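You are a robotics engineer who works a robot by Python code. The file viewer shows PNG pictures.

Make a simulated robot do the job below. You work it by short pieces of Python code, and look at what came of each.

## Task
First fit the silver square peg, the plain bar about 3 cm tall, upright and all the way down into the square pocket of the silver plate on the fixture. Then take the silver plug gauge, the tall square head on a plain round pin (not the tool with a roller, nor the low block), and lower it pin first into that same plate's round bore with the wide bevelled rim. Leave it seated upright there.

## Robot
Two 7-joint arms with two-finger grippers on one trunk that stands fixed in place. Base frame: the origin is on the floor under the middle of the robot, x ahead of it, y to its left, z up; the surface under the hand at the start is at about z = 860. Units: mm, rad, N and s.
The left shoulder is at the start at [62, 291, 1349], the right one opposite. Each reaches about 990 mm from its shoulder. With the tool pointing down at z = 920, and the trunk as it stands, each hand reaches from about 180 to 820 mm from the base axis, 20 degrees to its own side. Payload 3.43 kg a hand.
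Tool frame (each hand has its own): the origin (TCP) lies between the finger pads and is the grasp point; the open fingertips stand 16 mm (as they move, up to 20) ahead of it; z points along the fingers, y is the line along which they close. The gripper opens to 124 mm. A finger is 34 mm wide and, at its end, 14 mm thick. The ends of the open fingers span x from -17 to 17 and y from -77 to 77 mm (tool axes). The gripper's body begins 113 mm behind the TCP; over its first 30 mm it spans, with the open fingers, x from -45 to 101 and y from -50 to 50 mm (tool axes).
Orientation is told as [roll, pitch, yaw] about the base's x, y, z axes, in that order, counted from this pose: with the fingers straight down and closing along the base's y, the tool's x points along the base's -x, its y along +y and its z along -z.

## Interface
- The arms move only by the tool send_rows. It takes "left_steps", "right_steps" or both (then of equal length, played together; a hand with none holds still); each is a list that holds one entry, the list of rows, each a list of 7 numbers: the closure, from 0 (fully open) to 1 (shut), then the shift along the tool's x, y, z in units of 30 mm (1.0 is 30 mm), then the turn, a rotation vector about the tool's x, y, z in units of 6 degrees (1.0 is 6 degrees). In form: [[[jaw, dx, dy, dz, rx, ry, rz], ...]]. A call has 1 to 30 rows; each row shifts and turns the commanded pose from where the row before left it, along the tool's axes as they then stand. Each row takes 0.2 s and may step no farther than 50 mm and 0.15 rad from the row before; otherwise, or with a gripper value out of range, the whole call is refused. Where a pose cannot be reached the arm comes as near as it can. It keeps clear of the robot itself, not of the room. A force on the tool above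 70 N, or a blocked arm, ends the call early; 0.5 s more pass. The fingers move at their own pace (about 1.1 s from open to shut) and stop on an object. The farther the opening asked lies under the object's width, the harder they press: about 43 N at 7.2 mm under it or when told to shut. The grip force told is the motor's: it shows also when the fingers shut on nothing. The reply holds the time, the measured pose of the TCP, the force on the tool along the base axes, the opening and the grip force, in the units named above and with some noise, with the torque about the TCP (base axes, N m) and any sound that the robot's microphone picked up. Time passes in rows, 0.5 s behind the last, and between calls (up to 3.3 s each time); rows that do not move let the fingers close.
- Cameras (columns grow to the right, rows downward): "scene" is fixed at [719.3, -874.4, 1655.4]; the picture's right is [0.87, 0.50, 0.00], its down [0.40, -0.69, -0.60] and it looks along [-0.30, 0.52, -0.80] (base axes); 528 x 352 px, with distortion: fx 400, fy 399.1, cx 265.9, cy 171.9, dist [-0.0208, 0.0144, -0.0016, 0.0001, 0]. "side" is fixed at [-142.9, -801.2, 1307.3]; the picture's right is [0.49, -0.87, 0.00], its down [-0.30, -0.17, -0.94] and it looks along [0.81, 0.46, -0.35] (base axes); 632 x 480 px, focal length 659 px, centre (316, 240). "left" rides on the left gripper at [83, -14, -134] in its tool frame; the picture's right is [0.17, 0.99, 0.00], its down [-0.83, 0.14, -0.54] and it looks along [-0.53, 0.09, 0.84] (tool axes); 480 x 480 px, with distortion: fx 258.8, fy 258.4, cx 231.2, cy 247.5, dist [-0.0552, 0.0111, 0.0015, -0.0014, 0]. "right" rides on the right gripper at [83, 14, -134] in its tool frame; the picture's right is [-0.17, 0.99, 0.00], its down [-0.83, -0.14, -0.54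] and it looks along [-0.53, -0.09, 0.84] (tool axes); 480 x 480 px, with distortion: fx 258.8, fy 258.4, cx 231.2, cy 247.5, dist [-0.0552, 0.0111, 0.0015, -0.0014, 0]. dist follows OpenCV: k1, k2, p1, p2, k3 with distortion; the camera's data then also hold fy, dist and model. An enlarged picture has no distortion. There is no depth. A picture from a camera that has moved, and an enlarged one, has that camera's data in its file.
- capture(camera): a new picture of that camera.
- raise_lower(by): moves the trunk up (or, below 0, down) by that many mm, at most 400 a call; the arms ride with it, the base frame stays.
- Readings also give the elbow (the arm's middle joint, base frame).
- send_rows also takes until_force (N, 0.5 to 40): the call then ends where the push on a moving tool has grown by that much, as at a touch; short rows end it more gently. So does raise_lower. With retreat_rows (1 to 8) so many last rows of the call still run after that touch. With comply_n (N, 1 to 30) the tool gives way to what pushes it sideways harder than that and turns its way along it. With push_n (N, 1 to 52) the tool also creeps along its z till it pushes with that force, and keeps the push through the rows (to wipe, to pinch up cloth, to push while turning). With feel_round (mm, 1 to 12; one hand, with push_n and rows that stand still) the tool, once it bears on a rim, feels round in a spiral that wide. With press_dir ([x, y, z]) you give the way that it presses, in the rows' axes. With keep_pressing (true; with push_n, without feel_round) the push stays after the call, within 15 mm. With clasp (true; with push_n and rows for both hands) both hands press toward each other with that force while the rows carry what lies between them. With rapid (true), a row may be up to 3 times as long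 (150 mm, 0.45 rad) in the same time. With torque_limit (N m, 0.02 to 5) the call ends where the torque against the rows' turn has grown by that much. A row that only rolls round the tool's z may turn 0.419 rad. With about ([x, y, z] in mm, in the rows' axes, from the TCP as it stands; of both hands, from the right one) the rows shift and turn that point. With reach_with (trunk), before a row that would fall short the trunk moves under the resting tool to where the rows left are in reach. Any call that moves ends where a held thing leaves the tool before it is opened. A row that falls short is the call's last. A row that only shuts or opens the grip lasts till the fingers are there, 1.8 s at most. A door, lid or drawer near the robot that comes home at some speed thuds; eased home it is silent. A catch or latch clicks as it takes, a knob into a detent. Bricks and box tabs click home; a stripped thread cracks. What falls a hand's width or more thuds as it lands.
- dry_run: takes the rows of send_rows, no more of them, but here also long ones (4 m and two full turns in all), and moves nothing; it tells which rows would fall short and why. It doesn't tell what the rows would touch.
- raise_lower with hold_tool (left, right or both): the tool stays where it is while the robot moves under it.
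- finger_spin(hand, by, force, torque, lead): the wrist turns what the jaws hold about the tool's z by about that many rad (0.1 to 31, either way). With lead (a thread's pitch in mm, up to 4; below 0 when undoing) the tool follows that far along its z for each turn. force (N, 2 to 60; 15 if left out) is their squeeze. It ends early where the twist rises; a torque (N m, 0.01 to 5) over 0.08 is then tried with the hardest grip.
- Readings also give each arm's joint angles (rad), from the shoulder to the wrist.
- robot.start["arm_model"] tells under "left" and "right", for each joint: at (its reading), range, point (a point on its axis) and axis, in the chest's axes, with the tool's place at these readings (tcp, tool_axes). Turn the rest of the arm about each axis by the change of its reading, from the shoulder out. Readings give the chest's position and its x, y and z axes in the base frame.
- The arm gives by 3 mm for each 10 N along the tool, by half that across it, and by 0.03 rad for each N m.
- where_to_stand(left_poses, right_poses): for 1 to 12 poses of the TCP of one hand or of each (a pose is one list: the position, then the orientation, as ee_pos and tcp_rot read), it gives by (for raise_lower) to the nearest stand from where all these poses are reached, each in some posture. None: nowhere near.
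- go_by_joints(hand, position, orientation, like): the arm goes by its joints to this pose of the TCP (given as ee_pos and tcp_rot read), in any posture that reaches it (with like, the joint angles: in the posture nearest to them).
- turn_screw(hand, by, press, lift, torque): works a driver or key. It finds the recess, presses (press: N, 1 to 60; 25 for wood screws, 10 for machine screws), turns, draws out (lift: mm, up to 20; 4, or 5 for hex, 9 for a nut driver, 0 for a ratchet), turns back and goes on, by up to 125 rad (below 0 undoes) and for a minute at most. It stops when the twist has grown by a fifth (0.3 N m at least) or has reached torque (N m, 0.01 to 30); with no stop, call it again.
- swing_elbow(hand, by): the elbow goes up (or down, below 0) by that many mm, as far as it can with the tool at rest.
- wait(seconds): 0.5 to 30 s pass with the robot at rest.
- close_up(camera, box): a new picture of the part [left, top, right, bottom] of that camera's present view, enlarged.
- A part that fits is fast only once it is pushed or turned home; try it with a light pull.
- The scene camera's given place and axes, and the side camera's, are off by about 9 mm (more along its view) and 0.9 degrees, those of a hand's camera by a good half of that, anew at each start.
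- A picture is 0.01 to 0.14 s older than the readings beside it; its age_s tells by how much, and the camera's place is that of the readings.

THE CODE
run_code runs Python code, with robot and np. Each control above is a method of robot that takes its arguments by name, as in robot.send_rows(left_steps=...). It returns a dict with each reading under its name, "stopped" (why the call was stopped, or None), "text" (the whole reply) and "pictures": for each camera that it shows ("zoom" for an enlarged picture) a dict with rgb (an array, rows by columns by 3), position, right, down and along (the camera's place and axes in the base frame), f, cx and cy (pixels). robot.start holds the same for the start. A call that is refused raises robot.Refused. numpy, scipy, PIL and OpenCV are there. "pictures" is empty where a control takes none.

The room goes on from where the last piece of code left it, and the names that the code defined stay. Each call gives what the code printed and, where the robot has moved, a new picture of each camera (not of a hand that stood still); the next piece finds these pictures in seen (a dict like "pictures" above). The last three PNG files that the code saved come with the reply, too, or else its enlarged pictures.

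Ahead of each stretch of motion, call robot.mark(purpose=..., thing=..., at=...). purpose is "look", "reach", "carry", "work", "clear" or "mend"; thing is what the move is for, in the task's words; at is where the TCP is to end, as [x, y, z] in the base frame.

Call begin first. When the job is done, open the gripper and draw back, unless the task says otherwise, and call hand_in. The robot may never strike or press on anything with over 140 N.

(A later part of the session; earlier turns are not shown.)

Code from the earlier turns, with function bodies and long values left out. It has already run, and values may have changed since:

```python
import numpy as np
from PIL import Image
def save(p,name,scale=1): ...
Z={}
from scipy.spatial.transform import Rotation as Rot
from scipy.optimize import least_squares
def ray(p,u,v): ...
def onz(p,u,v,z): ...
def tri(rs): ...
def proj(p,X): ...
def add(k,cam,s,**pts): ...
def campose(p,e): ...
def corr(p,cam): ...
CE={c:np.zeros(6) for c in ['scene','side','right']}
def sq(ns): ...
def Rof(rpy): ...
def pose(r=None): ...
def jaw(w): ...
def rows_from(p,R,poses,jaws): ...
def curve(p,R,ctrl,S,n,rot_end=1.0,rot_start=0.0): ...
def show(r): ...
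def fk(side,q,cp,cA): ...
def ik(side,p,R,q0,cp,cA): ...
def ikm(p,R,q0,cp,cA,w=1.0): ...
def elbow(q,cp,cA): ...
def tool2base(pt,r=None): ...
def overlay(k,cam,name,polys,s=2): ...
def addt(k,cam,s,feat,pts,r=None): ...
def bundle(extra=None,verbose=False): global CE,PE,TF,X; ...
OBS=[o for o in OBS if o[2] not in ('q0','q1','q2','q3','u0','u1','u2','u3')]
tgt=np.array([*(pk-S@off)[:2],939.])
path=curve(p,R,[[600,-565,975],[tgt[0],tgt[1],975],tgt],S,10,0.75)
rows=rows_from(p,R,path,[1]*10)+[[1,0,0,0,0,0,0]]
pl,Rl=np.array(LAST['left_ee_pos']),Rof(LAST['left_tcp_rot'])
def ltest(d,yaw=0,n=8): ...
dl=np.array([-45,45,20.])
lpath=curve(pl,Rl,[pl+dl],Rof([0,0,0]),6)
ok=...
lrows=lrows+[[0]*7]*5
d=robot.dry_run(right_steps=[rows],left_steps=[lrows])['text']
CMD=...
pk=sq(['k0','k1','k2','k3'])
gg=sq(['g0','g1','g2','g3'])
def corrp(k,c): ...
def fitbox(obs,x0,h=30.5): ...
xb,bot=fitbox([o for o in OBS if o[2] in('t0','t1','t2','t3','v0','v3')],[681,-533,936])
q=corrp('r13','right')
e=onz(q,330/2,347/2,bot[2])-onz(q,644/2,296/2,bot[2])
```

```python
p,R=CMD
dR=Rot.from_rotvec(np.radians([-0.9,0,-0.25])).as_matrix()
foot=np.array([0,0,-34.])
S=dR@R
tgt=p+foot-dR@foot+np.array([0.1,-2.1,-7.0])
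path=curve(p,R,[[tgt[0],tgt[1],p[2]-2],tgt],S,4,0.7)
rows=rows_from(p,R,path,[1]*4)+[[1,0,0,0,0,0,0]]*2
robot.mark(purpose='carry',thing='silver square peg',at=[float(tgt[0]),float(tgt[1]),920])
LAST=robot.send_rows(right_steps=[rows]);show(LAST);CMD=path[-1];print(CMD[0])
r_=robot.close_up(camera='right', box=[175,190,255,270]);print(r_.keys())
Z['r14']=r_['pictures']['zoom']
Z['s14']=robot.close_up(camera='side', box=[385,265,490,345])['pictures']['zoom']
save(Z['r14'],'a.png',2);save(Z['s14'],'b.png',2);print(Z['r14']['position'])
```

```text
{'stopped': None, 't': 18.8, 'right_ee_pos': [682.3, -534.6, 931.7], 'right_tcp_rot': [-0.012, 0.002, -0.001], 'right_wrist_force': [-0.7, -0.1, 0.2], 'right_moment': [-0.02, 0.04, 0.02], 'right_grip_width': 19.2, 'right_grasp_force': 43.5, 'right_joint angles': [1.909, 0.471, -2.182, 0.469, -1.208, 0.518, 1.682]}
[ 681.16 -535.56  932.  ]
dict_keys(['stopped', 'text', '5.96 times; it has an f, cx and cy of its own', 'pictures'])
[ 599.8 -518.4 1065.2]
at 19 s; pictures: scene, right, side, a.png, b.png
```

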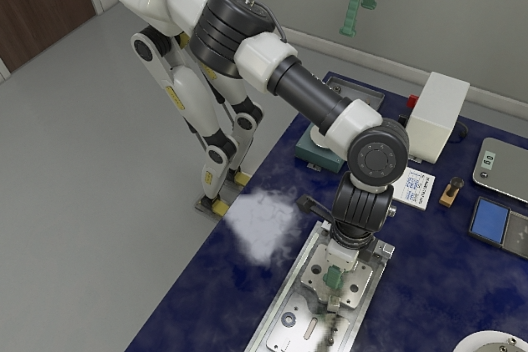

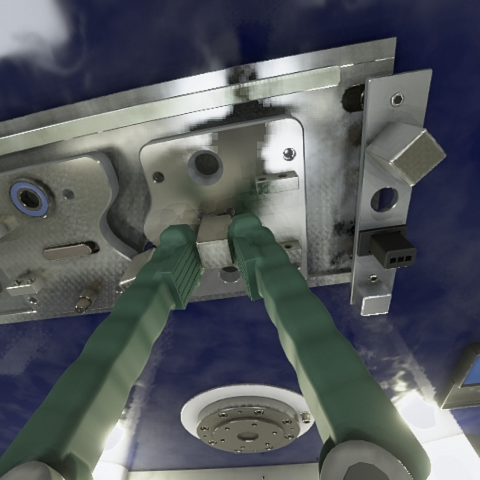

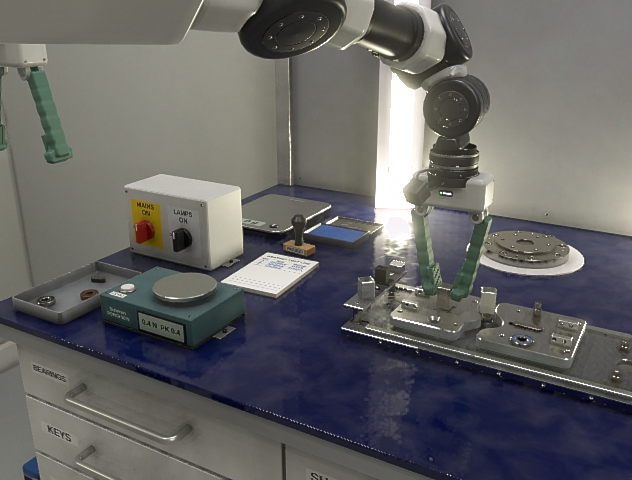

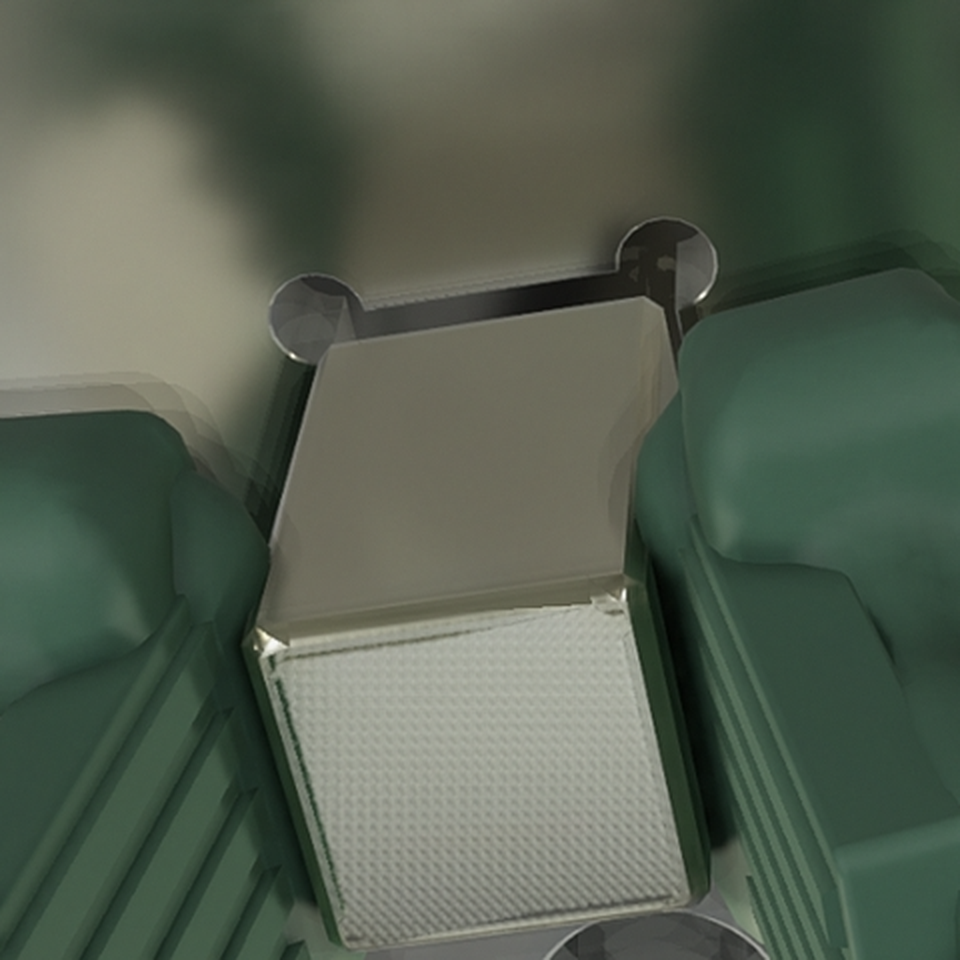

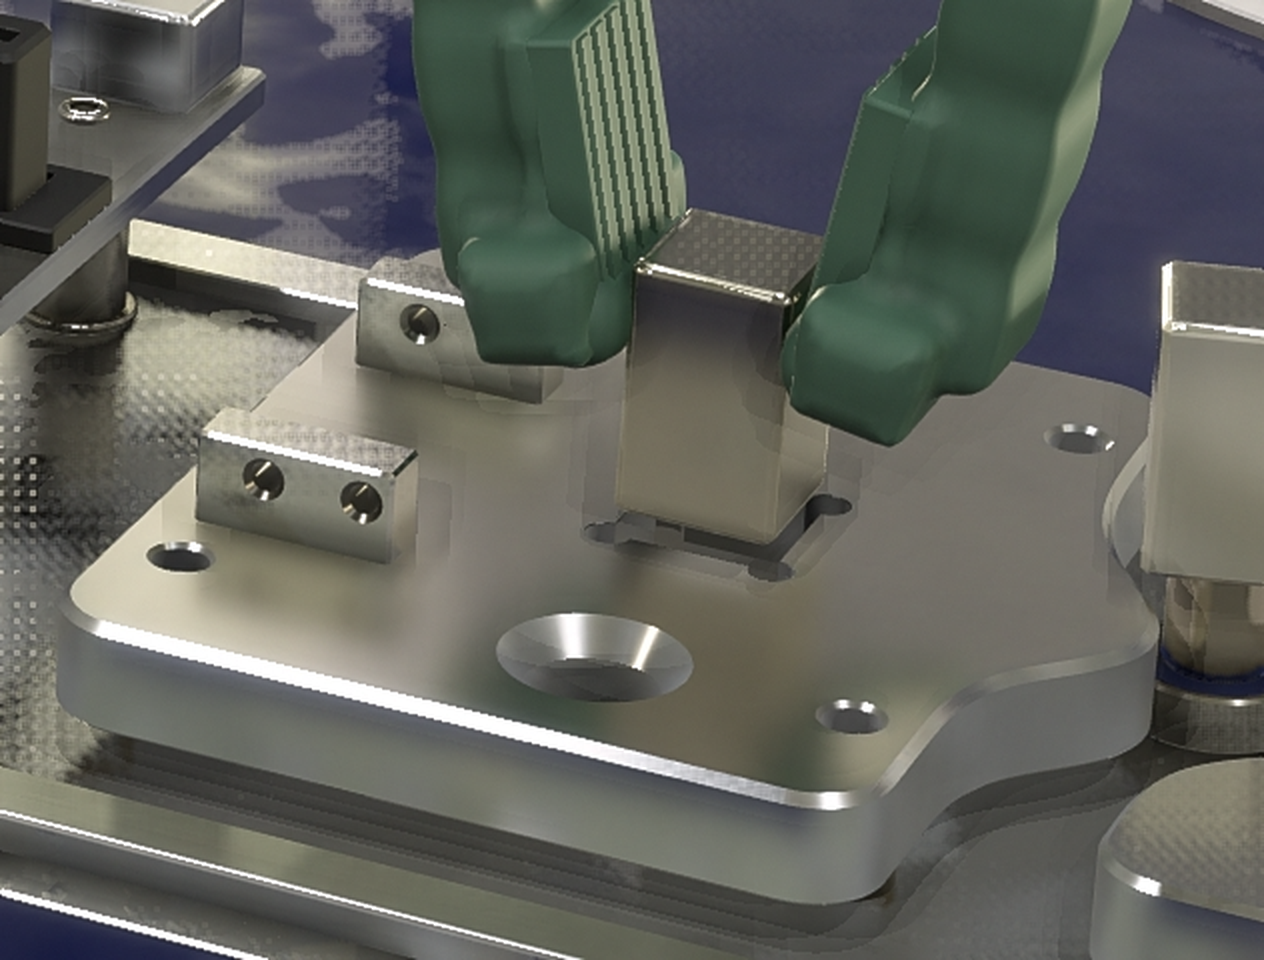

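```python
def local(k,c,pts):
    # shift the camera so that known plate points fall where they are seen
    q=corr(Z[k],c)
    d=np.mean([X[n]-onz(q,u/2-.25,v/2-.25,X[n][2]) for n,(u,v) in pts.items()],0)
    q['position']=q['position']+d;print('cam shift',d);return q
qr=local('r14','right',dict(k0=(315,318),k1=(666,263)))
qs_=local('s14','side',dict(k0=(770,571),k1=(607,530),k3=(829,504),bore=(595,656)))
T={}
for n,a,b in [('t0',(634,578),(636,267)),('t3',(250,634),(790,303)),('t1',(704,902),(689,209)),('v0',(655,303),(618,508)),('v3',(323,352),(773,543))]:
    T[n],e=tri([ray(qr,a[0]/2-.25,a[1]/2-.25),ray(qs_,b[0]/2-.25,b[1]/2-.25)]);print(n,T[n],e)
m=(T['v0']+T['v3'])/2;print('foot centre',m+[9.35,0,0]-pk, 'top',(T['t1']+T['t3'])/2-pk)
e=onz(qr,363/2,310/2,pk[2])-onz(qr,617/2,272/2,pk[2]);print('pocket edge',np.degrees(np.arctan2(e[1],e[0]))+90,onz(qr,490/2,291/2,pk[2]))
e=onz(qr,330/2,347/2,m[2])-onz(qr,644/2,296/2,m[2]);print('peg edge',np.degrees(np.arctan2(e[1],e[0]))+90,onz(qr,487/2,321/2,m[2]))
```

```text
cam shift [ 0.24 -0.38  0.  ]
cam shift [ 0.04 -0.05  0.  ]
t0 [ 672.01 -525.05  929.9 ] [0.2, 0.2]
t3 [ 672.22 -543.61  929.31] [0.1, 0.1]
t1 [ 690.67 -524.93  930.09] [0.0, 0.0]
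v0 [ 672.53 -524.6   898.66] [0.0, 0.0]
v3 [ 672.34 -543.5   898.64] [0.2, 0.2]
foot centre [ 0.33 -0.07  2.8 ] top [-0.01 -0.29 33.84]
pocket edge -0.7728545320001388 [ 671.48 -533.81  895.86]
peg edge 0.058587552975879476 [ 672.   -533.91  898.65]
at 19 s; pictures: none, as the robot has not moved
```

```python
p,R=CMD
S=Rot.from_rotvec(np.radians([0,0,-0.4])).as_matrix()@R
path=[(p+np.array([-0.25,0,-dz]),S) for dz in [1.5,3,5,7.5,10,12,14,16,18]]
rows=rows_from(p,R,path,[1]*len(path))
robot.mark(purpose='carry',thing='silver square peg',at=[682,-534.5,919])
LAST=robot.send_rows(right_steps=[rows],until_force=10);print(LAST['text'])
Z['r15']=robot.close_up(camera='right', box=[175,190,255,270])['pictures']['zoom']
Z['s15']=robot.close_up(camera='side', box=[385,265,490,345])['pictures']['zoom']
save(Z['r15'],'a.png',2);save(Z['s15'],'b.png',2);print(Z['r15']['position'])
```

```text
t: 20.5
left_ee_pos: [467.2, 36.9, 1104.2]
left_tcp_rot: [0.001, 0.001, 0.0]
left_wrist_force: [0.2, -0.4, 0.3]
left_moment: [-0.02, 0.0, 0.0]
left_grip_width: 123.8
left_grasp_force: 0.1
left_joint angles: [2.55, 0.061, -2.072, 1.866, -0.967, 0.435, -2.923]
left_elbow: [391.7, 284.0, 1550.2]
right_ee_pos: [683.7, -533.9, 928.0]
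right_tcp_rot: [-0.019, -0.001, -0.012]
right_wrist_force: [-0.1, 0.1, 1.7]
right_moment: [-0.04, -0.02, 0.0]
right_grip_width: 19.2
right_grasp_force: 43.3
right_joint angles: [1.915, 0.48, -2.178, 0.49, -1.199, 0.503, 1.707]
right_elbow: [413.1, -445.5, 1312.5]
right joints allow a turn about the tool's z of: [1.396, -5.061]
trunk travel left (down, up): [-501.0, 89.0]
chest position: [43.6, -0.2, 1357.9]
chest axes: [[0.9235, -0.0001, -0.3835], [0.0, 1.0, -0.0002], [0.3835, 0.0002, 0.9235]]
stops so far: 2
stopped in row 6 (right hand): the force on the tool changed by as much as was asked; the commanded pose now lies on the row's line, as far along as the tool got
[ 598.8 -517.3 1061.7]
at 20 s; pictures: scene, side, a.png, b.png
```

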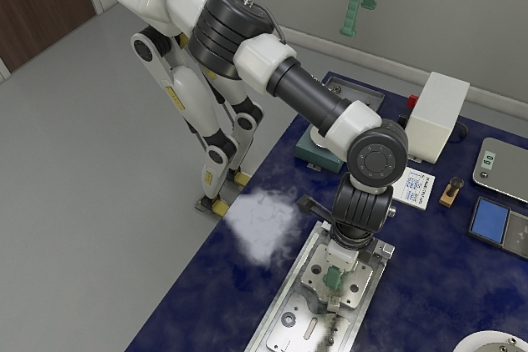

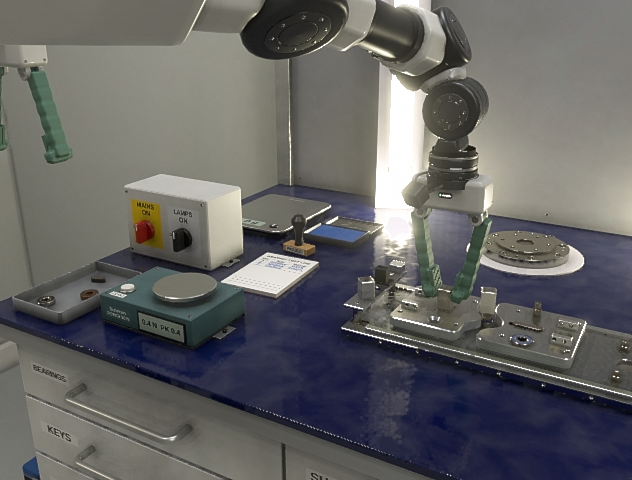

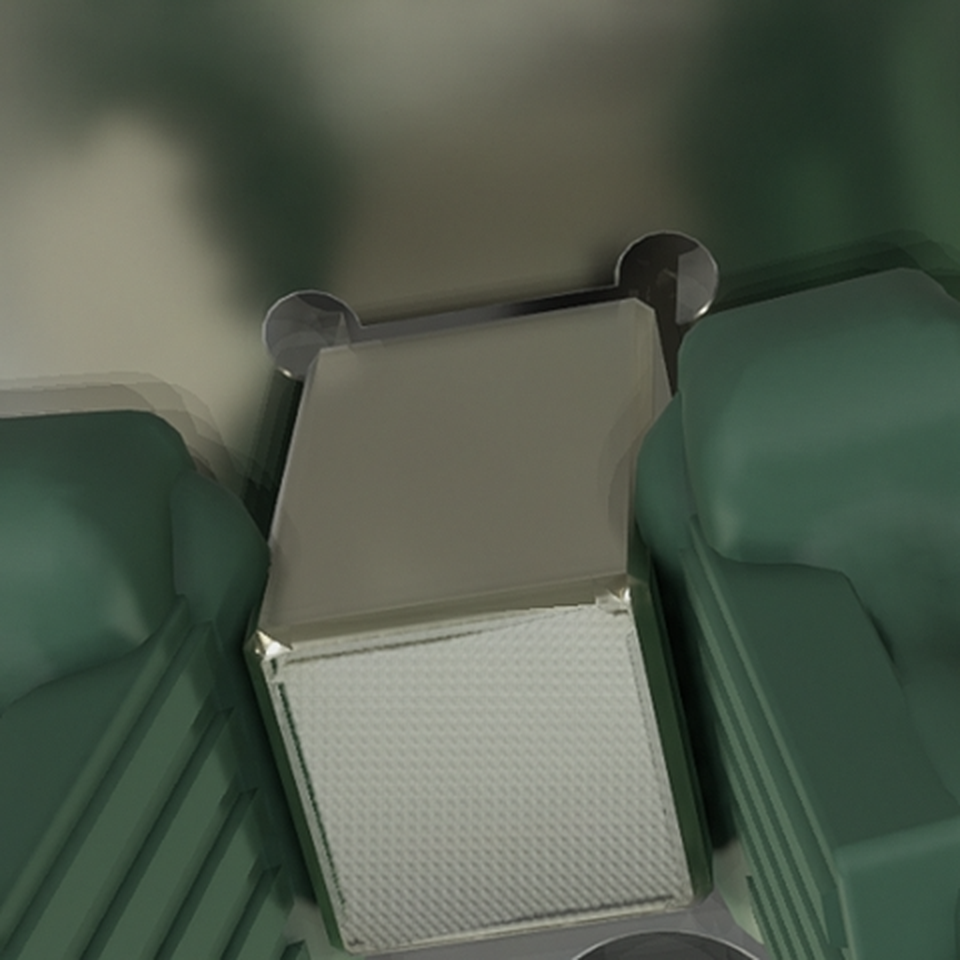

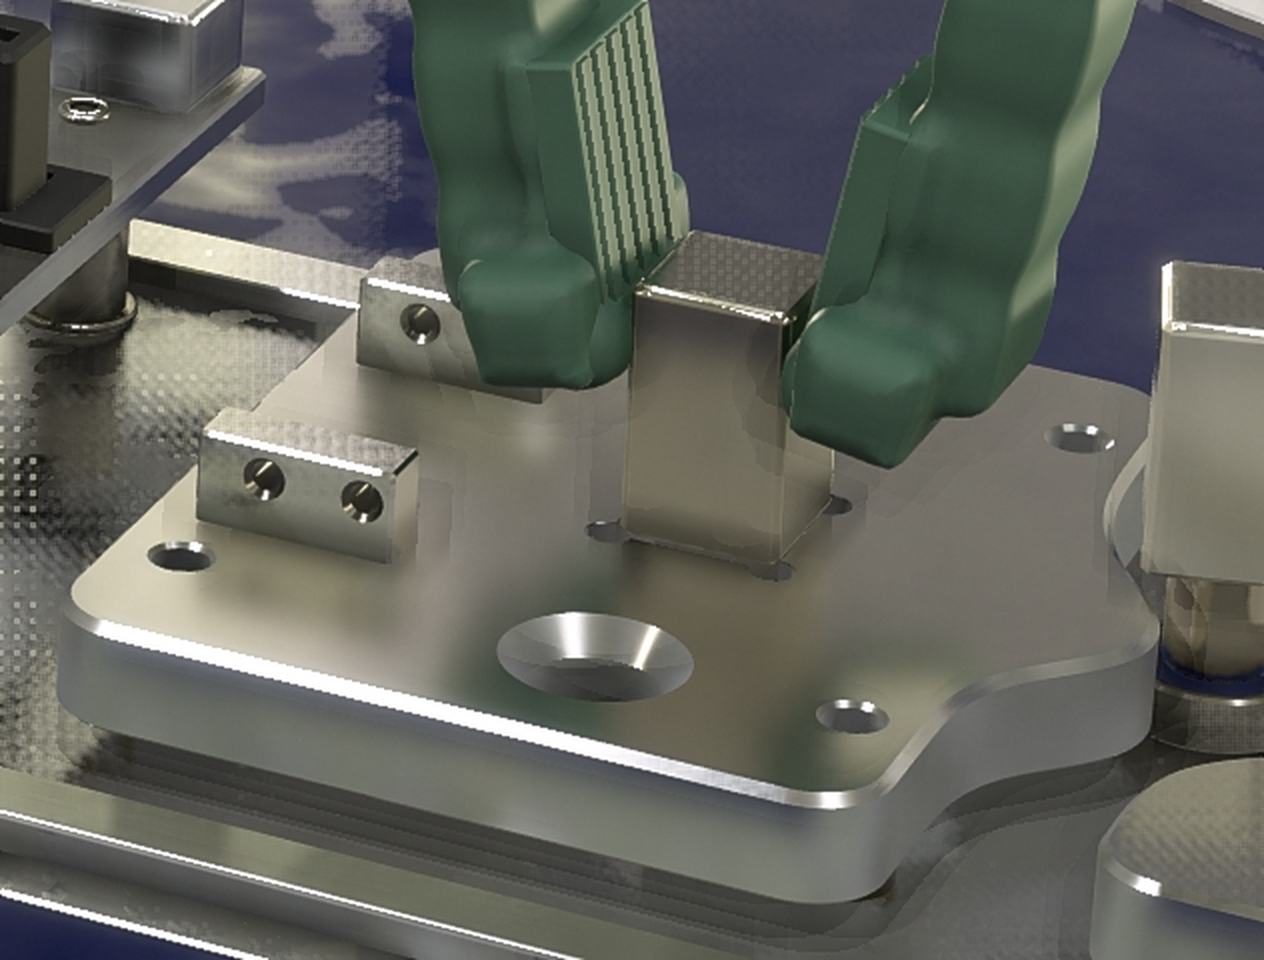

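```python
def meas(kr,ks,kpts,pts):
    qr=local(kr,'right',kpts)
    qs_=local(ks,'side',dict(A=(181,556),B=(853,716),D=(1079,438),bore=(595,656)))
    T={}
    for n,a,b in pts:
        T[n],e=tri([ray(qr,a[0]/2-.25,a[1]/2-.25),ray(qs_,b[0]/2-.25,b[1]/2-.25)]);print(n,T[n],e)
    return qr,T
qr,T=meas('r15','s15',dict(k0=(311,335),k1=(666,277)),[('t0',(637,578),(635,289)),('t3',(251,638),(788,326)),('t1',(706,897),(691,230)),('v0',(647,304),(623,533)),('v3',(315,355),(780,567))])
m=(T['v0']+T['v3'])/2;print('foot centre',m+[9.35,0,0]-pk, 'top',(T['t1']+T['t3'])/2-pk)
e=onz(qr,360/2,327/2,pk[2])-onz(qr,617/2,286/2,pk[2]);print('pocket edge',np.degrees(np.arctan2(e[1],e[0]))+90,onz(qr,488/2,306/2,pk[2]))
e=onz(qr,322/2,350/2,m[2])-onz(qr,636/2,298/2,m[2]);print('peg edge',np.degrees(np.arctan2(e[1],e[0]))+90,onz(qr,479/2,324/2,m[2]))
```

```text
cam shift [1.46 0.17 0.  ]
cam shift [-0.15  0.04  0.  ]
t0 [ 672.41 -524.84  926.85] [0.1, 0.1]
t3 [ 672.64 -543.44  926.23] [0.0, 0.0]
t1 [ 690.76 -525.01  927.24] [0.2, 0.2]
v0 [ 673.1  -525.17  895.27] [0.1, 0.1]
v3 [ 672.91 -544.21  895.41] [0.2, 0.2]
foot centre [ 0.9  -0.71 -0.52] top [ 0.24 -0.24 30.87]
pocket edge -0.4859685981736419 [ 671.45 -533.8   895.86]
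peg edge -0.0854138855763864 [ 672.67 -534.62  895.34]
at 20 s; pictures: none, as the robot has not moved
```

```python
p,R=CMD[0]+np.array([-.25,0,-4.2]),S
dR=Rot.from_rotvec(np.radians([0.7,0,-0.2])).as_matrix()
S2=dR@R
tgt=p+foot-dR@foot+np.array([-0.9,0.7,0.3])
rows=rows_from(p,R,[(tgt,S2)],[1])+[[1,0,0,0,0,0,0]]
robot.mark(purpose='work',thing='silver square peg',at=[682,-534,918])
LAST=robot.send_rows(right_steps=[rows]);show(LAST)
LAST=robot.send_rows(right_steps=[[[1,0,0,0,0,0,0]]*3],push_n=15,feel_round=2);print(LAST['text'])
Z['r16']=robot.close_up(camera='right', box=[175,190,255,270])['pictures']['zoom']
Z['s16']=robot.close_up(camera='side', box=[385,265,490,345])['pictures']['zoom']
save(Z['r16'],'a.png',2);save(Z['s16'],'b.png',2);print(Z['r16']['position'])
```

```text
{'stopped': None, 't': 21.0, 'right_ee_pos': [683.2, -533.5, 927.7], 'right_tcp_rot': [-0.002, 0.0, -0.009], 'right_wrist_force': [1.1, -1.3, -0.6], 'right_moment': [-0.06, -0.05, 0.02], 'right_grip_width': 19.2, 'right_grasp_force': 43.2, 'right_joint angles': [1.911, 0.482, -2.18, 0.48, -1.197, 0.525, 1.698]}
t: 38.7
left_ee_pos: [467.8, 38.0, 1104.8]
left_tcp_rot: [0.001, 0.001, 0.0]
left_wrist_force: [-0.9, -0.5, -0.4]
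left_mean force: [0.03, -0.07, 0.05]
left_moment: [0.0, 0.01, 0.02]
left_grip_width: 123.8
left_grasp_force: 0.1
left_joint angles: [2.55, 0.061, -2.072, 1.866, -0.969, 0.433, -2.923]
left_elbow: [391.7, 284.0, 1550.2]
right_ee_pos: [682.5, -534.6, 918.1]
right_tcp_rot: [-0.008, 0.002, -0.031]
right_wrist_force: [-3.5, -3.7, 7.2]
right_mean force: [0.58, -1.33, 7.38]
right_moment: [-0.08, 0.1, 0.05]
right_grip_width: 19.2
right_grasp_force: 43.3
right_joint angles: [1.852, 0.412, -2.176, 0.309, -1.232, 0.567, 1.634]
right_elbow: [420.0, -419.9, 1288.9]
right joints allow a turn about the tool's z of: [1.396, -5.061]
the right tool went since the first touch: [0.0, 0.0, 0.1]
trunk travel left (down, up): [-501.0, 89.0]
chest position: [42.4, 1.0, 1356.0]
chest axes: [[0.9238, -0.0001, -0.3829], [0.0, 1.0, -0.0002], [0.3829, 0.0002, 0.9238]]
stops so far: 2
[ 598.9 -517.4 1053.9]
at 39 s; pictures: scene, right, side, a.png, b.png
```

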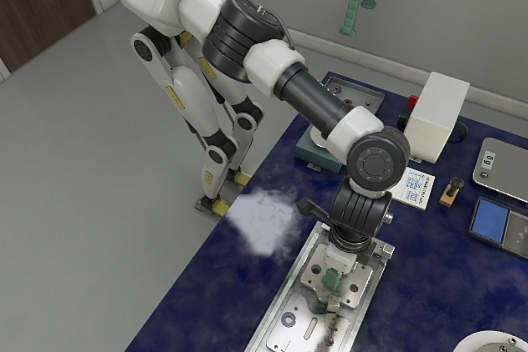

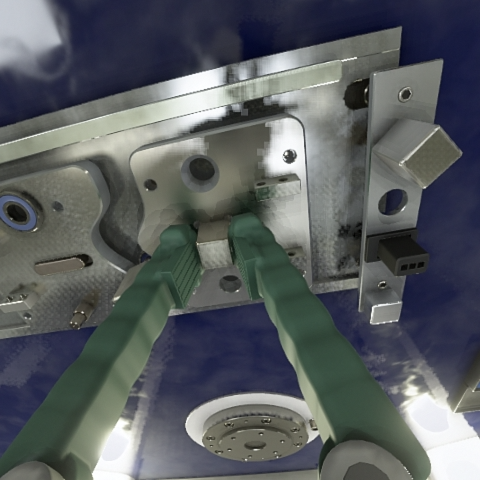

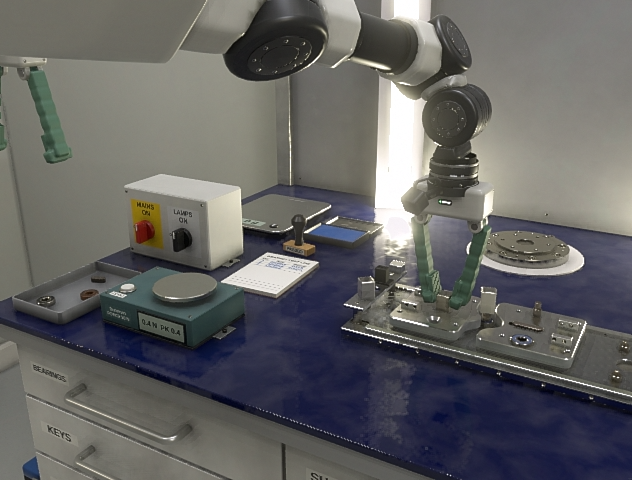

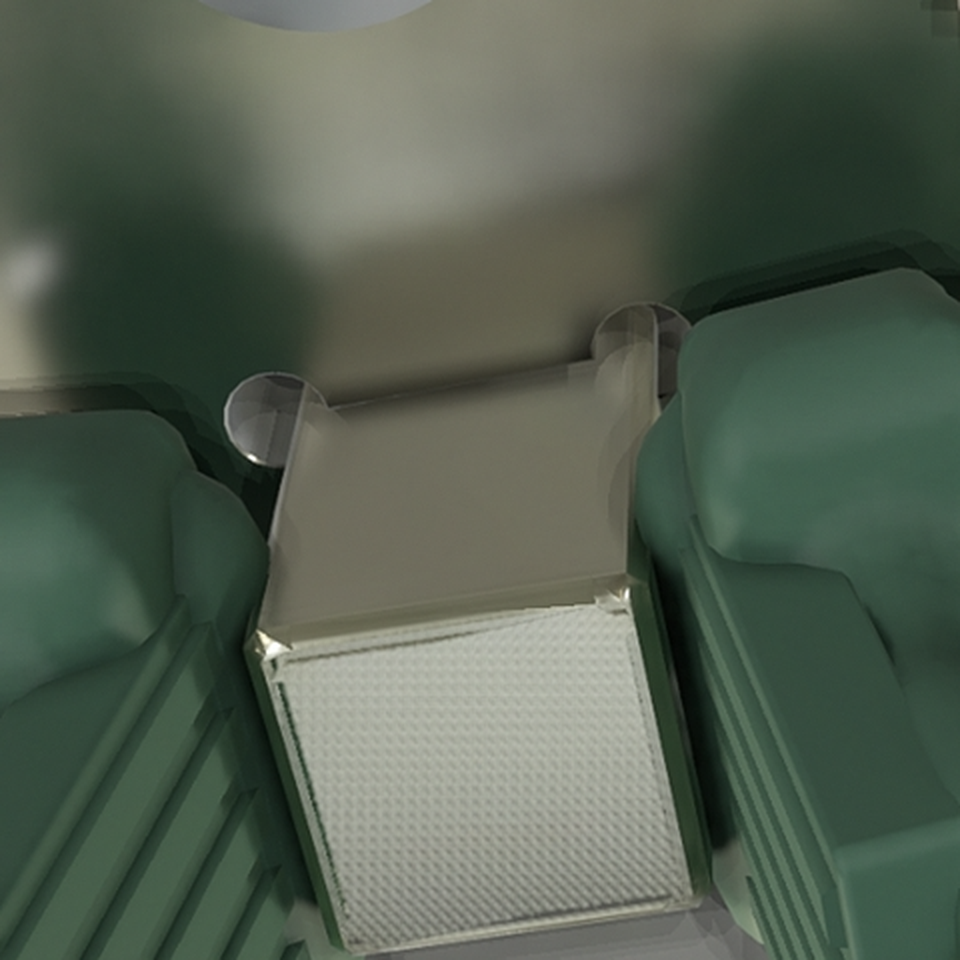

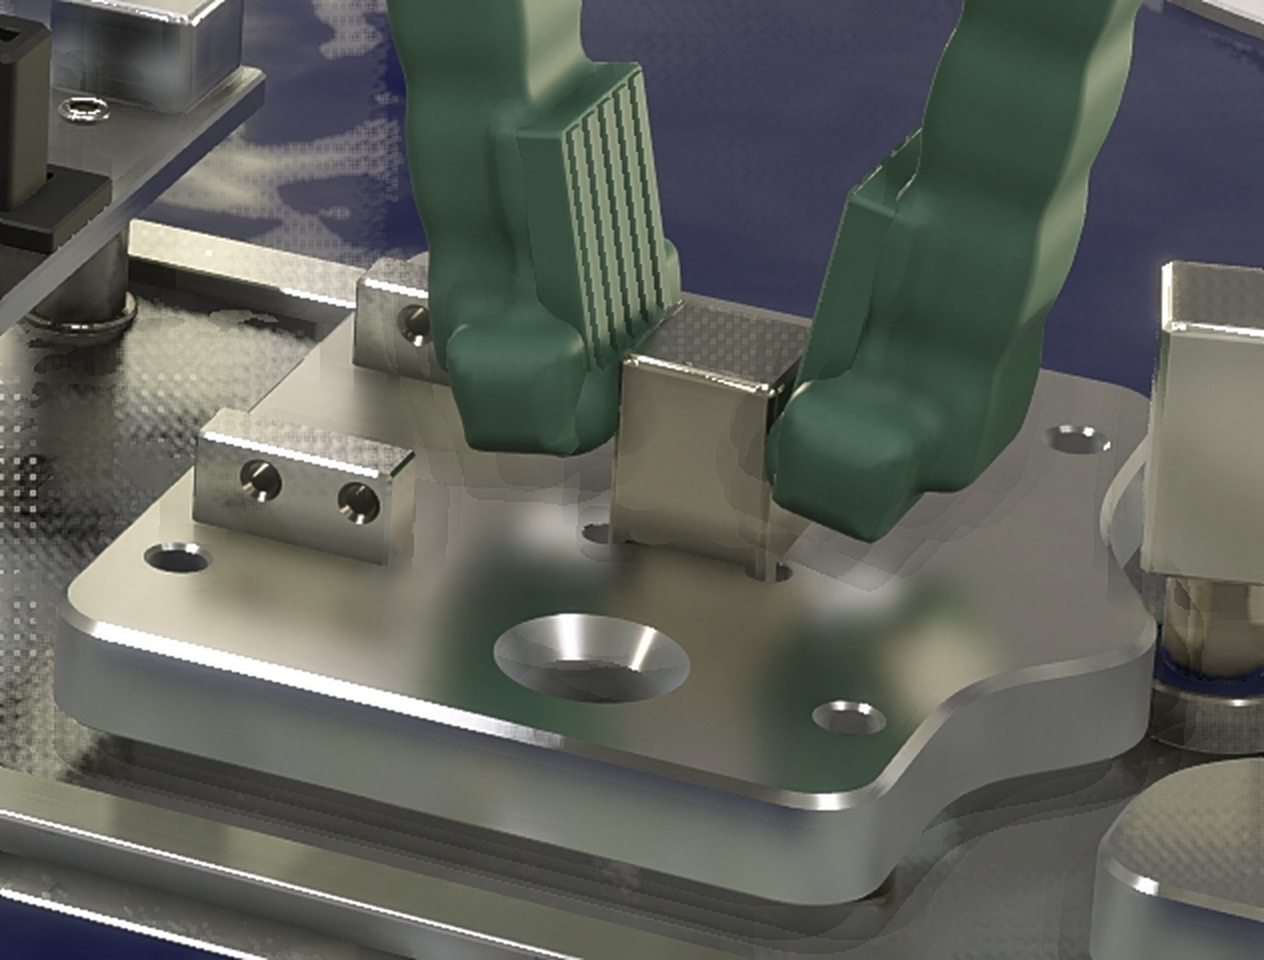

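```python
def onx(p,u,v,x):
    o,d=ray(p,u,v);return o+d*(x-o[0])/d[0]
q9=corrp('r9','right')
print('far wall foot',onx(q9,395/2,525/2,pk[0]+10.05)-pk,'top',onx(q9,420/2,580/2,pk[0]+10.05)-pk)
q7=corrp('r7','right')
print('far wall foot',onx(q7,780/2,528/2,pk[0]+10.05)-pk,'top',onx(q7,820/2,602/2,pk[0]+10.05)-pk)
qr=local('r16','right',dict(k0=(275,419),k1=(643,352)))
qs_=local('s16','side',dict(A=(178,557),B=(849,718),D=(1076,439),bore=(591,657)))
T={}
for n,a,b in [('t0',(637,578),(622,359)),('t3',(251,638),(774,396)),('t1',(706,897),(678,301))]:
    T[n],e=tri([ray(qr,a[0]/2-.25,a[1]/2-.25),ray(qs_,b[0]/2-.25,b[1]/2-.25)]);print(n,T[n]-pk,e)
def stretch(k,box,name,s=4):
    a=Z[k]['rgb'][box[1]:box[3],box[0]:box[2]].astype(float);lo,hi=np.percentile(a,1),np.percentile(a,99)
    Image.fromarray(np.clip((a-lo)/(hi-lo)*255,0,255).astype(np.uint8)).resize((a.shape[1]*s,a.shape[0]*s),Image.BICUBIC).save(name)
stretch('r9',(130,200,280,320),'a.png',6);stretch('c2',(180,145,300,260),'b.png',7);stretch('r7',(310,210,480,340),'c.png',6)
```

```text
far wall foot [10.05  0.12 -9.25] top [10.05 -0.36  0.13]
far wall foot [10.05  2.21 -8.86] top [10.05 -0.21  0.06]
cam shift [1.25 0.84 0.  ]
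cam shift [ 0.36 -0.21  0.  ]
t0 [-8.81  9.85 21.95] [0.1, 0.1]
t3 [-9.26 -8.83 21.64] [0.1, 0.1]
t1 [ 9.56  9.45 22.25] [0.1, 0.1]
at 39 s; pictures: a.png, b.png, c.png
```

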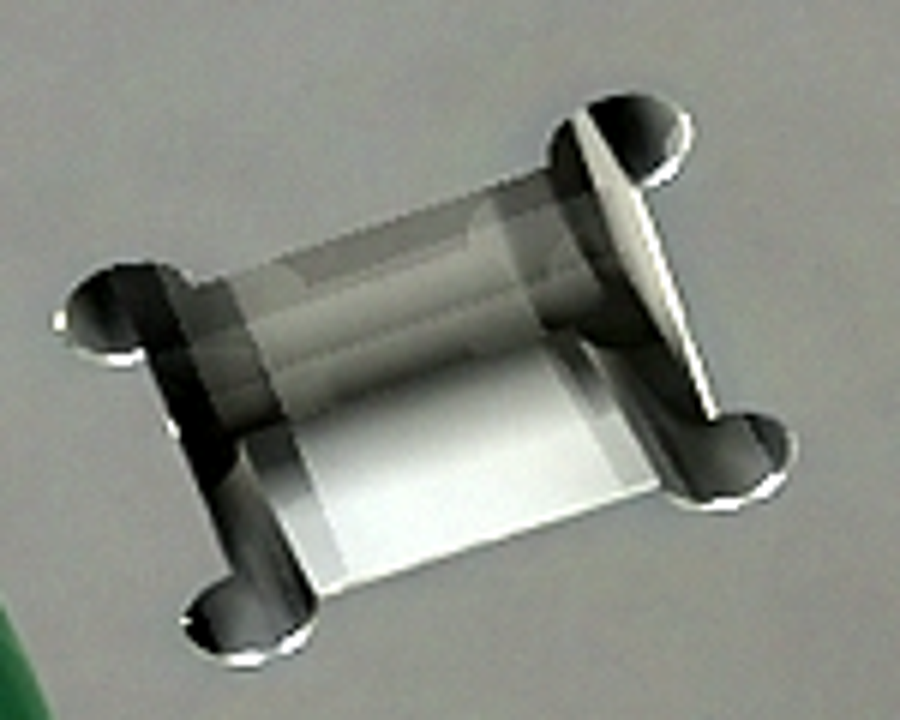

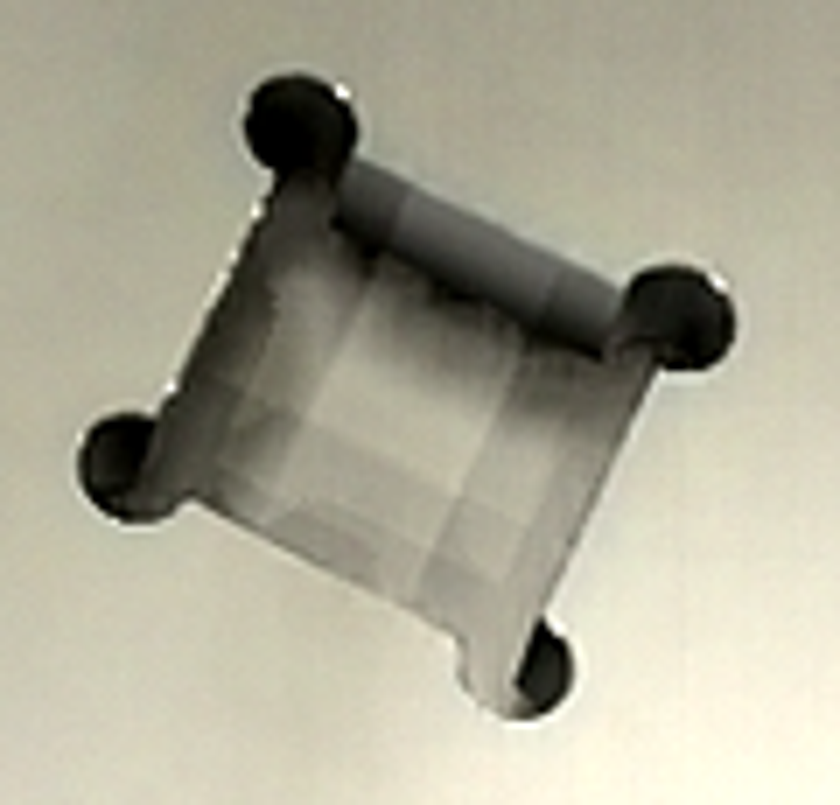

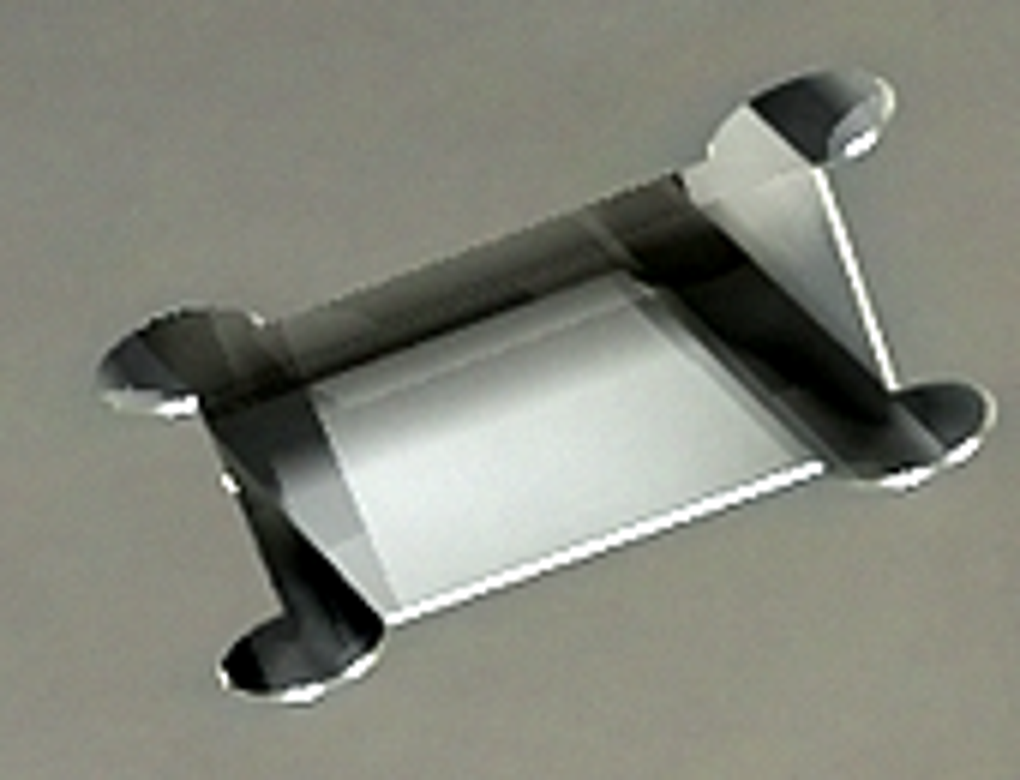

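```python
p,R=pose()
robot.mark(purpose='clear',thing='silver square peg',at=[float(p[0]),float(p[1]),950])
up=[(p,R),(p+[0,0,5],R),(p+[-.5,0,15],R),(p+[-1,0,28],R)]
rows=rows_from(p,R,up,[jaw(29)]*4)
yg=np.radians(42.8)
tgt=np.array([gg[0],gg[1],958.])
path=curve(up[-1][0],R,[p+[-3,3,75],[tgt[0],tgt[1],990],tgt],Rof([0,0,yg]),10,0.88)
rows2=rows_from(up[-1][0],R,path,np.linspace(jaw(32),jaw(42),10))+[[jaw(42),0,0,0,0,0,0]]
print(np.array([a for a,b in path]));print(np.abs(np.array(rows2)).max(0))
d=robot.dry_run(right_steps=[rows+rows2])['text'];print(d)
if 'every row' in d:
    LAST=robot.send_rows(right_steps=[rows[:1]]);show(LAST)
    if LAST['right_grip_width']>25:
        robot.mark(purpose='reach',thing='silver plug gauge',at=[float(gg[0]),float(gg[1]),933])
        LAST=robot.send_rows(right_steps=[rows[1:]+rows2]);show(LAST);CMD=path[-1];print(CMD[0])
        Z['r17']=robot.close_up(camera='right', box=[135,160,305,330])['pictures']['zoom']
        Z['s17']=robot.close_up(camera='side', box=[320,240,478,360])['pictures']['zoom']
        save(Z['r17'],'a.png',2);save(Z['s17'],'b.png',2)
```

```text
[[ 680.88 -533.26  953.33]
 [ 678.73 -527.7   963.34]
 [ 674.64 -516.58  972.4 ]
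 [ 669.22 -501.53  978.49]
 [ 663.18 -484.6   981.42]
 [ 657.1  -467.42  981.4 ]
 [ 651.47 -451.49  978.59]
 [ 646.88 -438.41  973.  ]
 [ 644.08 -430.43  965.04]
 [ 643.43 -428.6   958.  ]]
[0.74 0.14 0.61 0.34 0.01 0.01 1.11]
every row is in reach
{'stopped': None, 't': 40.0, 'right_ee_pos': [682.8, -534.8, 918.5], 'right_tcp_rot': [-0.004, 0.001, -0.032], 'right_wrist_force': [0.6, 0.3, 0.5], 'right_moment': [-0.02, 0.0, 0.05], 'right_grip_width': 28.6, 'right_grasp_force': 0.2, 'right_joint angles': [1.854, 0.415, -2.155, 0.312, -1.243, 0.548, 1.621]}
{'stopped': None, 't': 43.4, 'right_ee_pos': [641.9, -427.2, 955.2], 'right_tcp_rot': [0.001, -0.002, 0.762], 'right_wrist_force': [0.7, -0.1, -0.1], 'right_moment': [0.03, 0.01, 0.01], 'right_grip_width': 41.6, 'right_grasp_force': 0.1, 'right_joint angles': [2.051, 0.658, -2.007, 1.175, -1.236, 0.209, 1.344]}
[ 643.43 -428.6   958.  ]
at 43 s; pictures: scene, right, side, a.png, b.png
```

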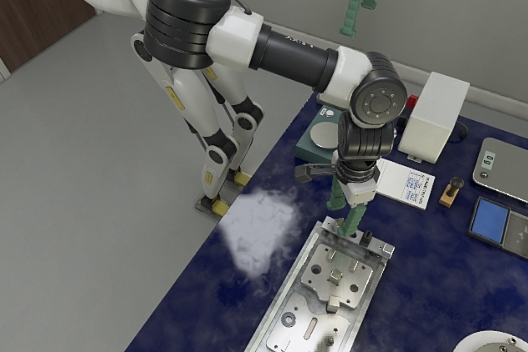

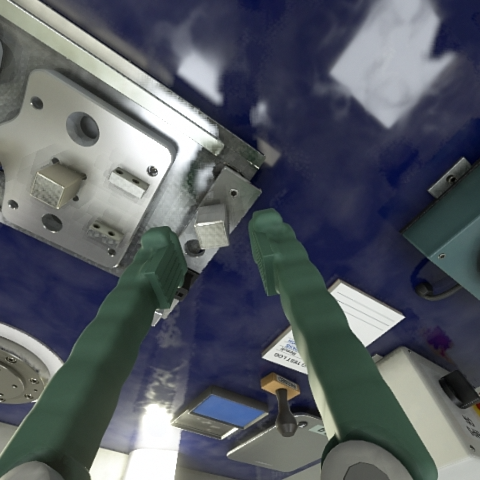

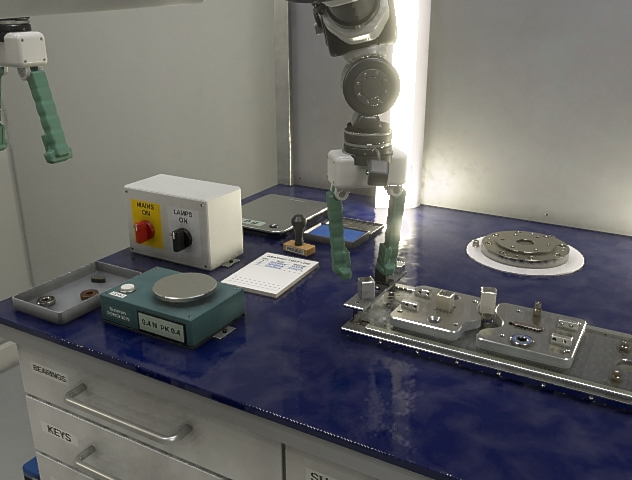

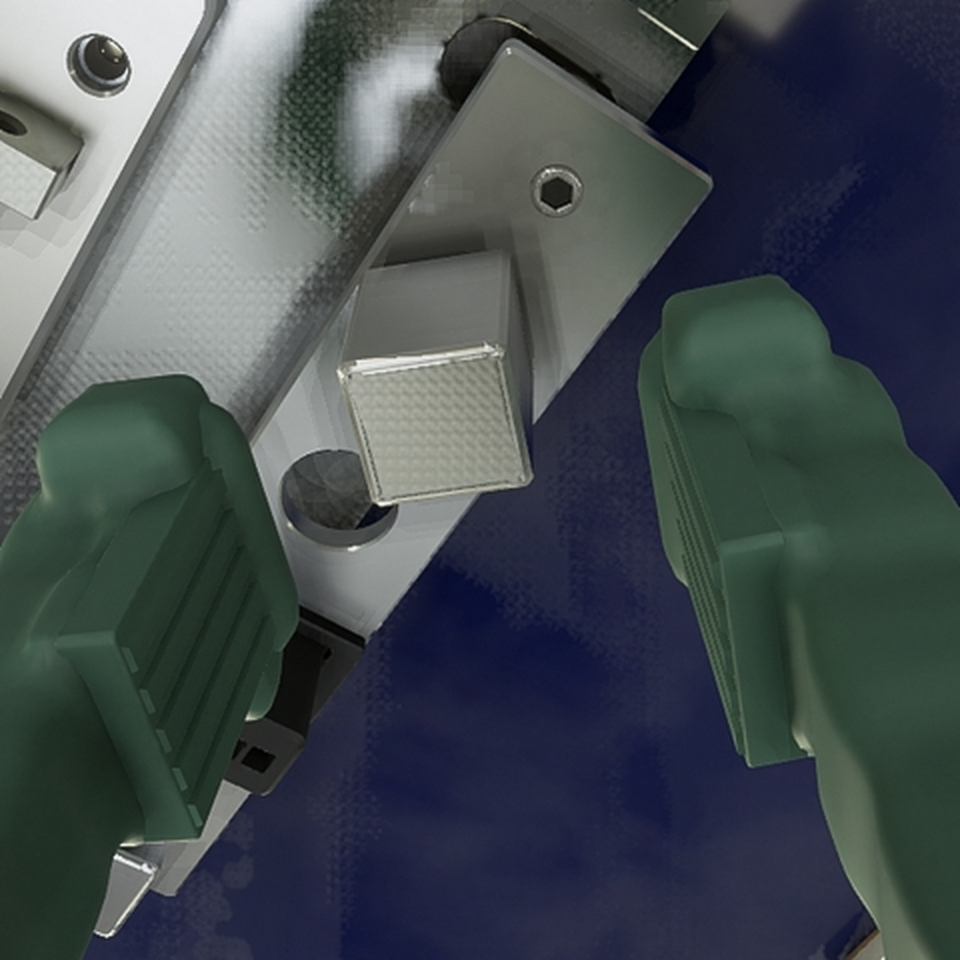

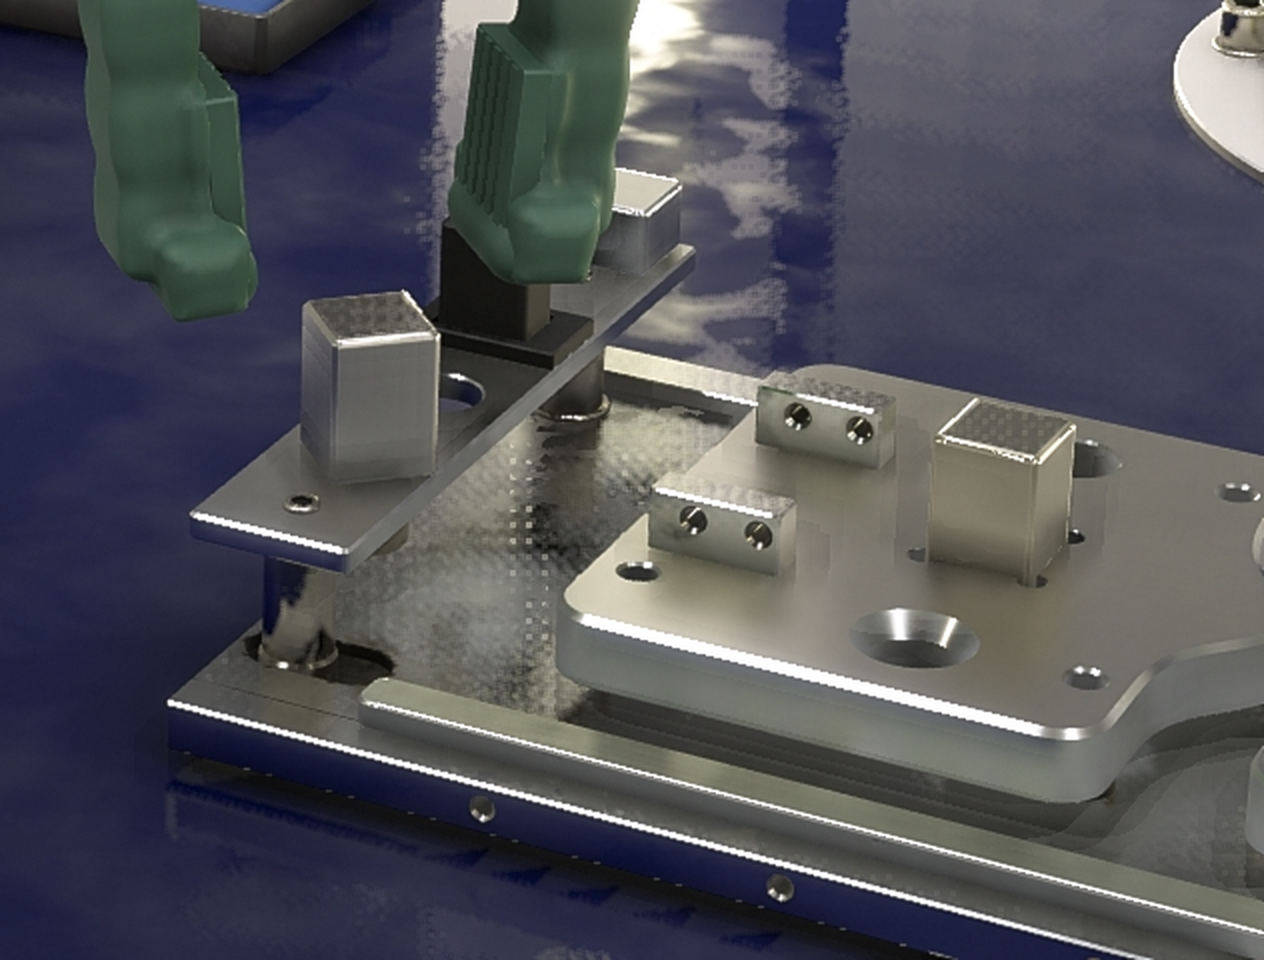

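```python
print(LAST['text'])
q=corr(Z['r17'],'right')
c=np.array([onz(q,u/2-.25,v/2-.25,931.8) for u,v in [(505,346),(533,484),(378,505),(339,370)]])
e=np.roll(c,-1,0)-c
print(c.mean(0),np.linalg.norm(e,axis=1),np.degrees(np.arctan2(e[:,1],e[:,0]))%90, 'S1',onz(q,557/2,190/2,X['S1'][2])-X['S1'])
Rc=np.stack([Z['r17'][k] for k in ['right','down','along']],1)
p,R=pose()
pc=Z['r17']['position']-R@np.array([83,14,-134]);print('tcp by camera',pc,p)
print('in tool',R.T@(c.mean(0)-pc))
qs1=corr(Z['s1'],'side')
o,d=ray(qs1,300/1.5,488/1.5)
t=((gg-o)[:2]@d[:2])/(d[:2]@d[:2]);print('pin axis hit',o+d*t,'front edge',o+d*(t-7/np.linalg.norm(d[:2])))
print('head bottom',onx(qs1,243/1.5,408/1.5,X['g0'][0]))
print('bore outer d',np.linalg.norm(onz(corrp('r11','right'),279/2,403/2,pk[2])-onz(corrp('r11','right'),482/2,403/2,pk[2])),'inner',np.linalg.norm(onz(corrp('r11','right'),313/2,390/2,pk[2]-4)-onz(corrp('r11','right'),459/2,390/2,pk[2]-4)))
```

```text
t: 43.4
left_ee_pos: [467.0, 38.1, 1104.5]
left_tcp_rot: [0.001, 0.001, 0.0]
left_wrist_force: [-0.1, -1.1, -0.2]
left_moment: [0.01, 0.03, -0.02]
left_grip_width: 123.8
left_grasp_force: 0.0
left_joint angles: [2.555, 0.063, -2.068, 1.868, -0.97, 0.436, -2.923]
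left_elbow: [389.3, 290.1, 1547.4]
right_ee_pos: [641.9, -427.2, 955.2]
right_tcp_rot: [0.001, -0.002, 0.762]
right_wrist_force: [0.7, -0.1, -0.1]
right_moment: [0.03, 0.01, 0.01]
right_grip_width: 41.6
right_grasp_force: 0.1
right_joint angles: [2.051, 0.658, -2.007, 1.175, -1.236, 0.209, 1.344]
right_elbow: [387.0, -503.1, 1361.8]
right joints allow a turn about the tool's z of: [1.745, -4.538]
trunk travel left (down, up): [-501.0, 90.0]
chest position: [44.8, 0.0, 1355.8]
chest axes: [[0.9224, 0.0, -0.3863], [0.0, 1.0, 0.0], [0.3863, 0.0, 0.9224]]
stops so far: 2
[ 643.05 -429.23  931.8 ] [18.65 19.01 18.63 19.26] [43.16 42.45 43.91 42.53] S1 [-0.52 -1.04  0.  ]
tcp by camera [ 642.81 -426.85  955.95] [ 641.9 -427.2  955.2]
in tool [ 1.52 -1.91 24.15]
pin axis hit [ 644.94 -431.82  885.4 ] front edge [ 638.6  -434.78  888.81]
head bottom [ 629.9  -428.62  905.06]
bore outer d 21.88968614312621 inner 16.050512381137278
at 43 s; pictures: none, as the robot has not moved
```

```python
p,R=pose()
S=Rof([0,0,0.762-np.radians(0.5)])
tgt=p+R@np.array([1.2,-1.4,0]);tgt[2]=933.0
path=curve(p,R,[[tgt[0],tgt[1],948],tgt],S,5,0.6)
rows=rows_from(p,R,path,[jaw(41.6)]*4+[jaw(36)])+[[1,0,0,0,0,0,0]]
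robot.mark(purpose='reach',thing='silver plug gauge',at=[float(v) for v in tgt])
LAST=robot.send_rows(right_steps=[rows]);show(LAST);CMD=path[-1];print(CMD[0])
Z['r18']=robot.close_up(camera='right', box=[175,190,255,270])['pictures']['zoom']
Z['s18']=robot.close_up(camera='side', box=[320,250,425,330])['pictures']['zoom']
save(Z['r18'],'a.png',2);save(Z['s18'],'b.png',2)
```

```text
{'stopped': None, 't': 45.4, 'right_ee_pos': [643.2, -429.4, 935.5], 'right_tcp_rot': [0.003, -0.001, 0.755], 'right_wrist_force': [1.1, -0.7, 0.7], 'right_moment': [-0.02, -0.02, 0.01], 'right_grip_width': 19.7, 'right_grasp_force': 42.5, 'right_joint angles': [2.007, 0.646, -2.007, 1.14, -1.206, 0.202, 1.339]}
[ 642.   -429.04  933.  ]
at 45 s; pictures: scene, right, side, a.png, b.png
```

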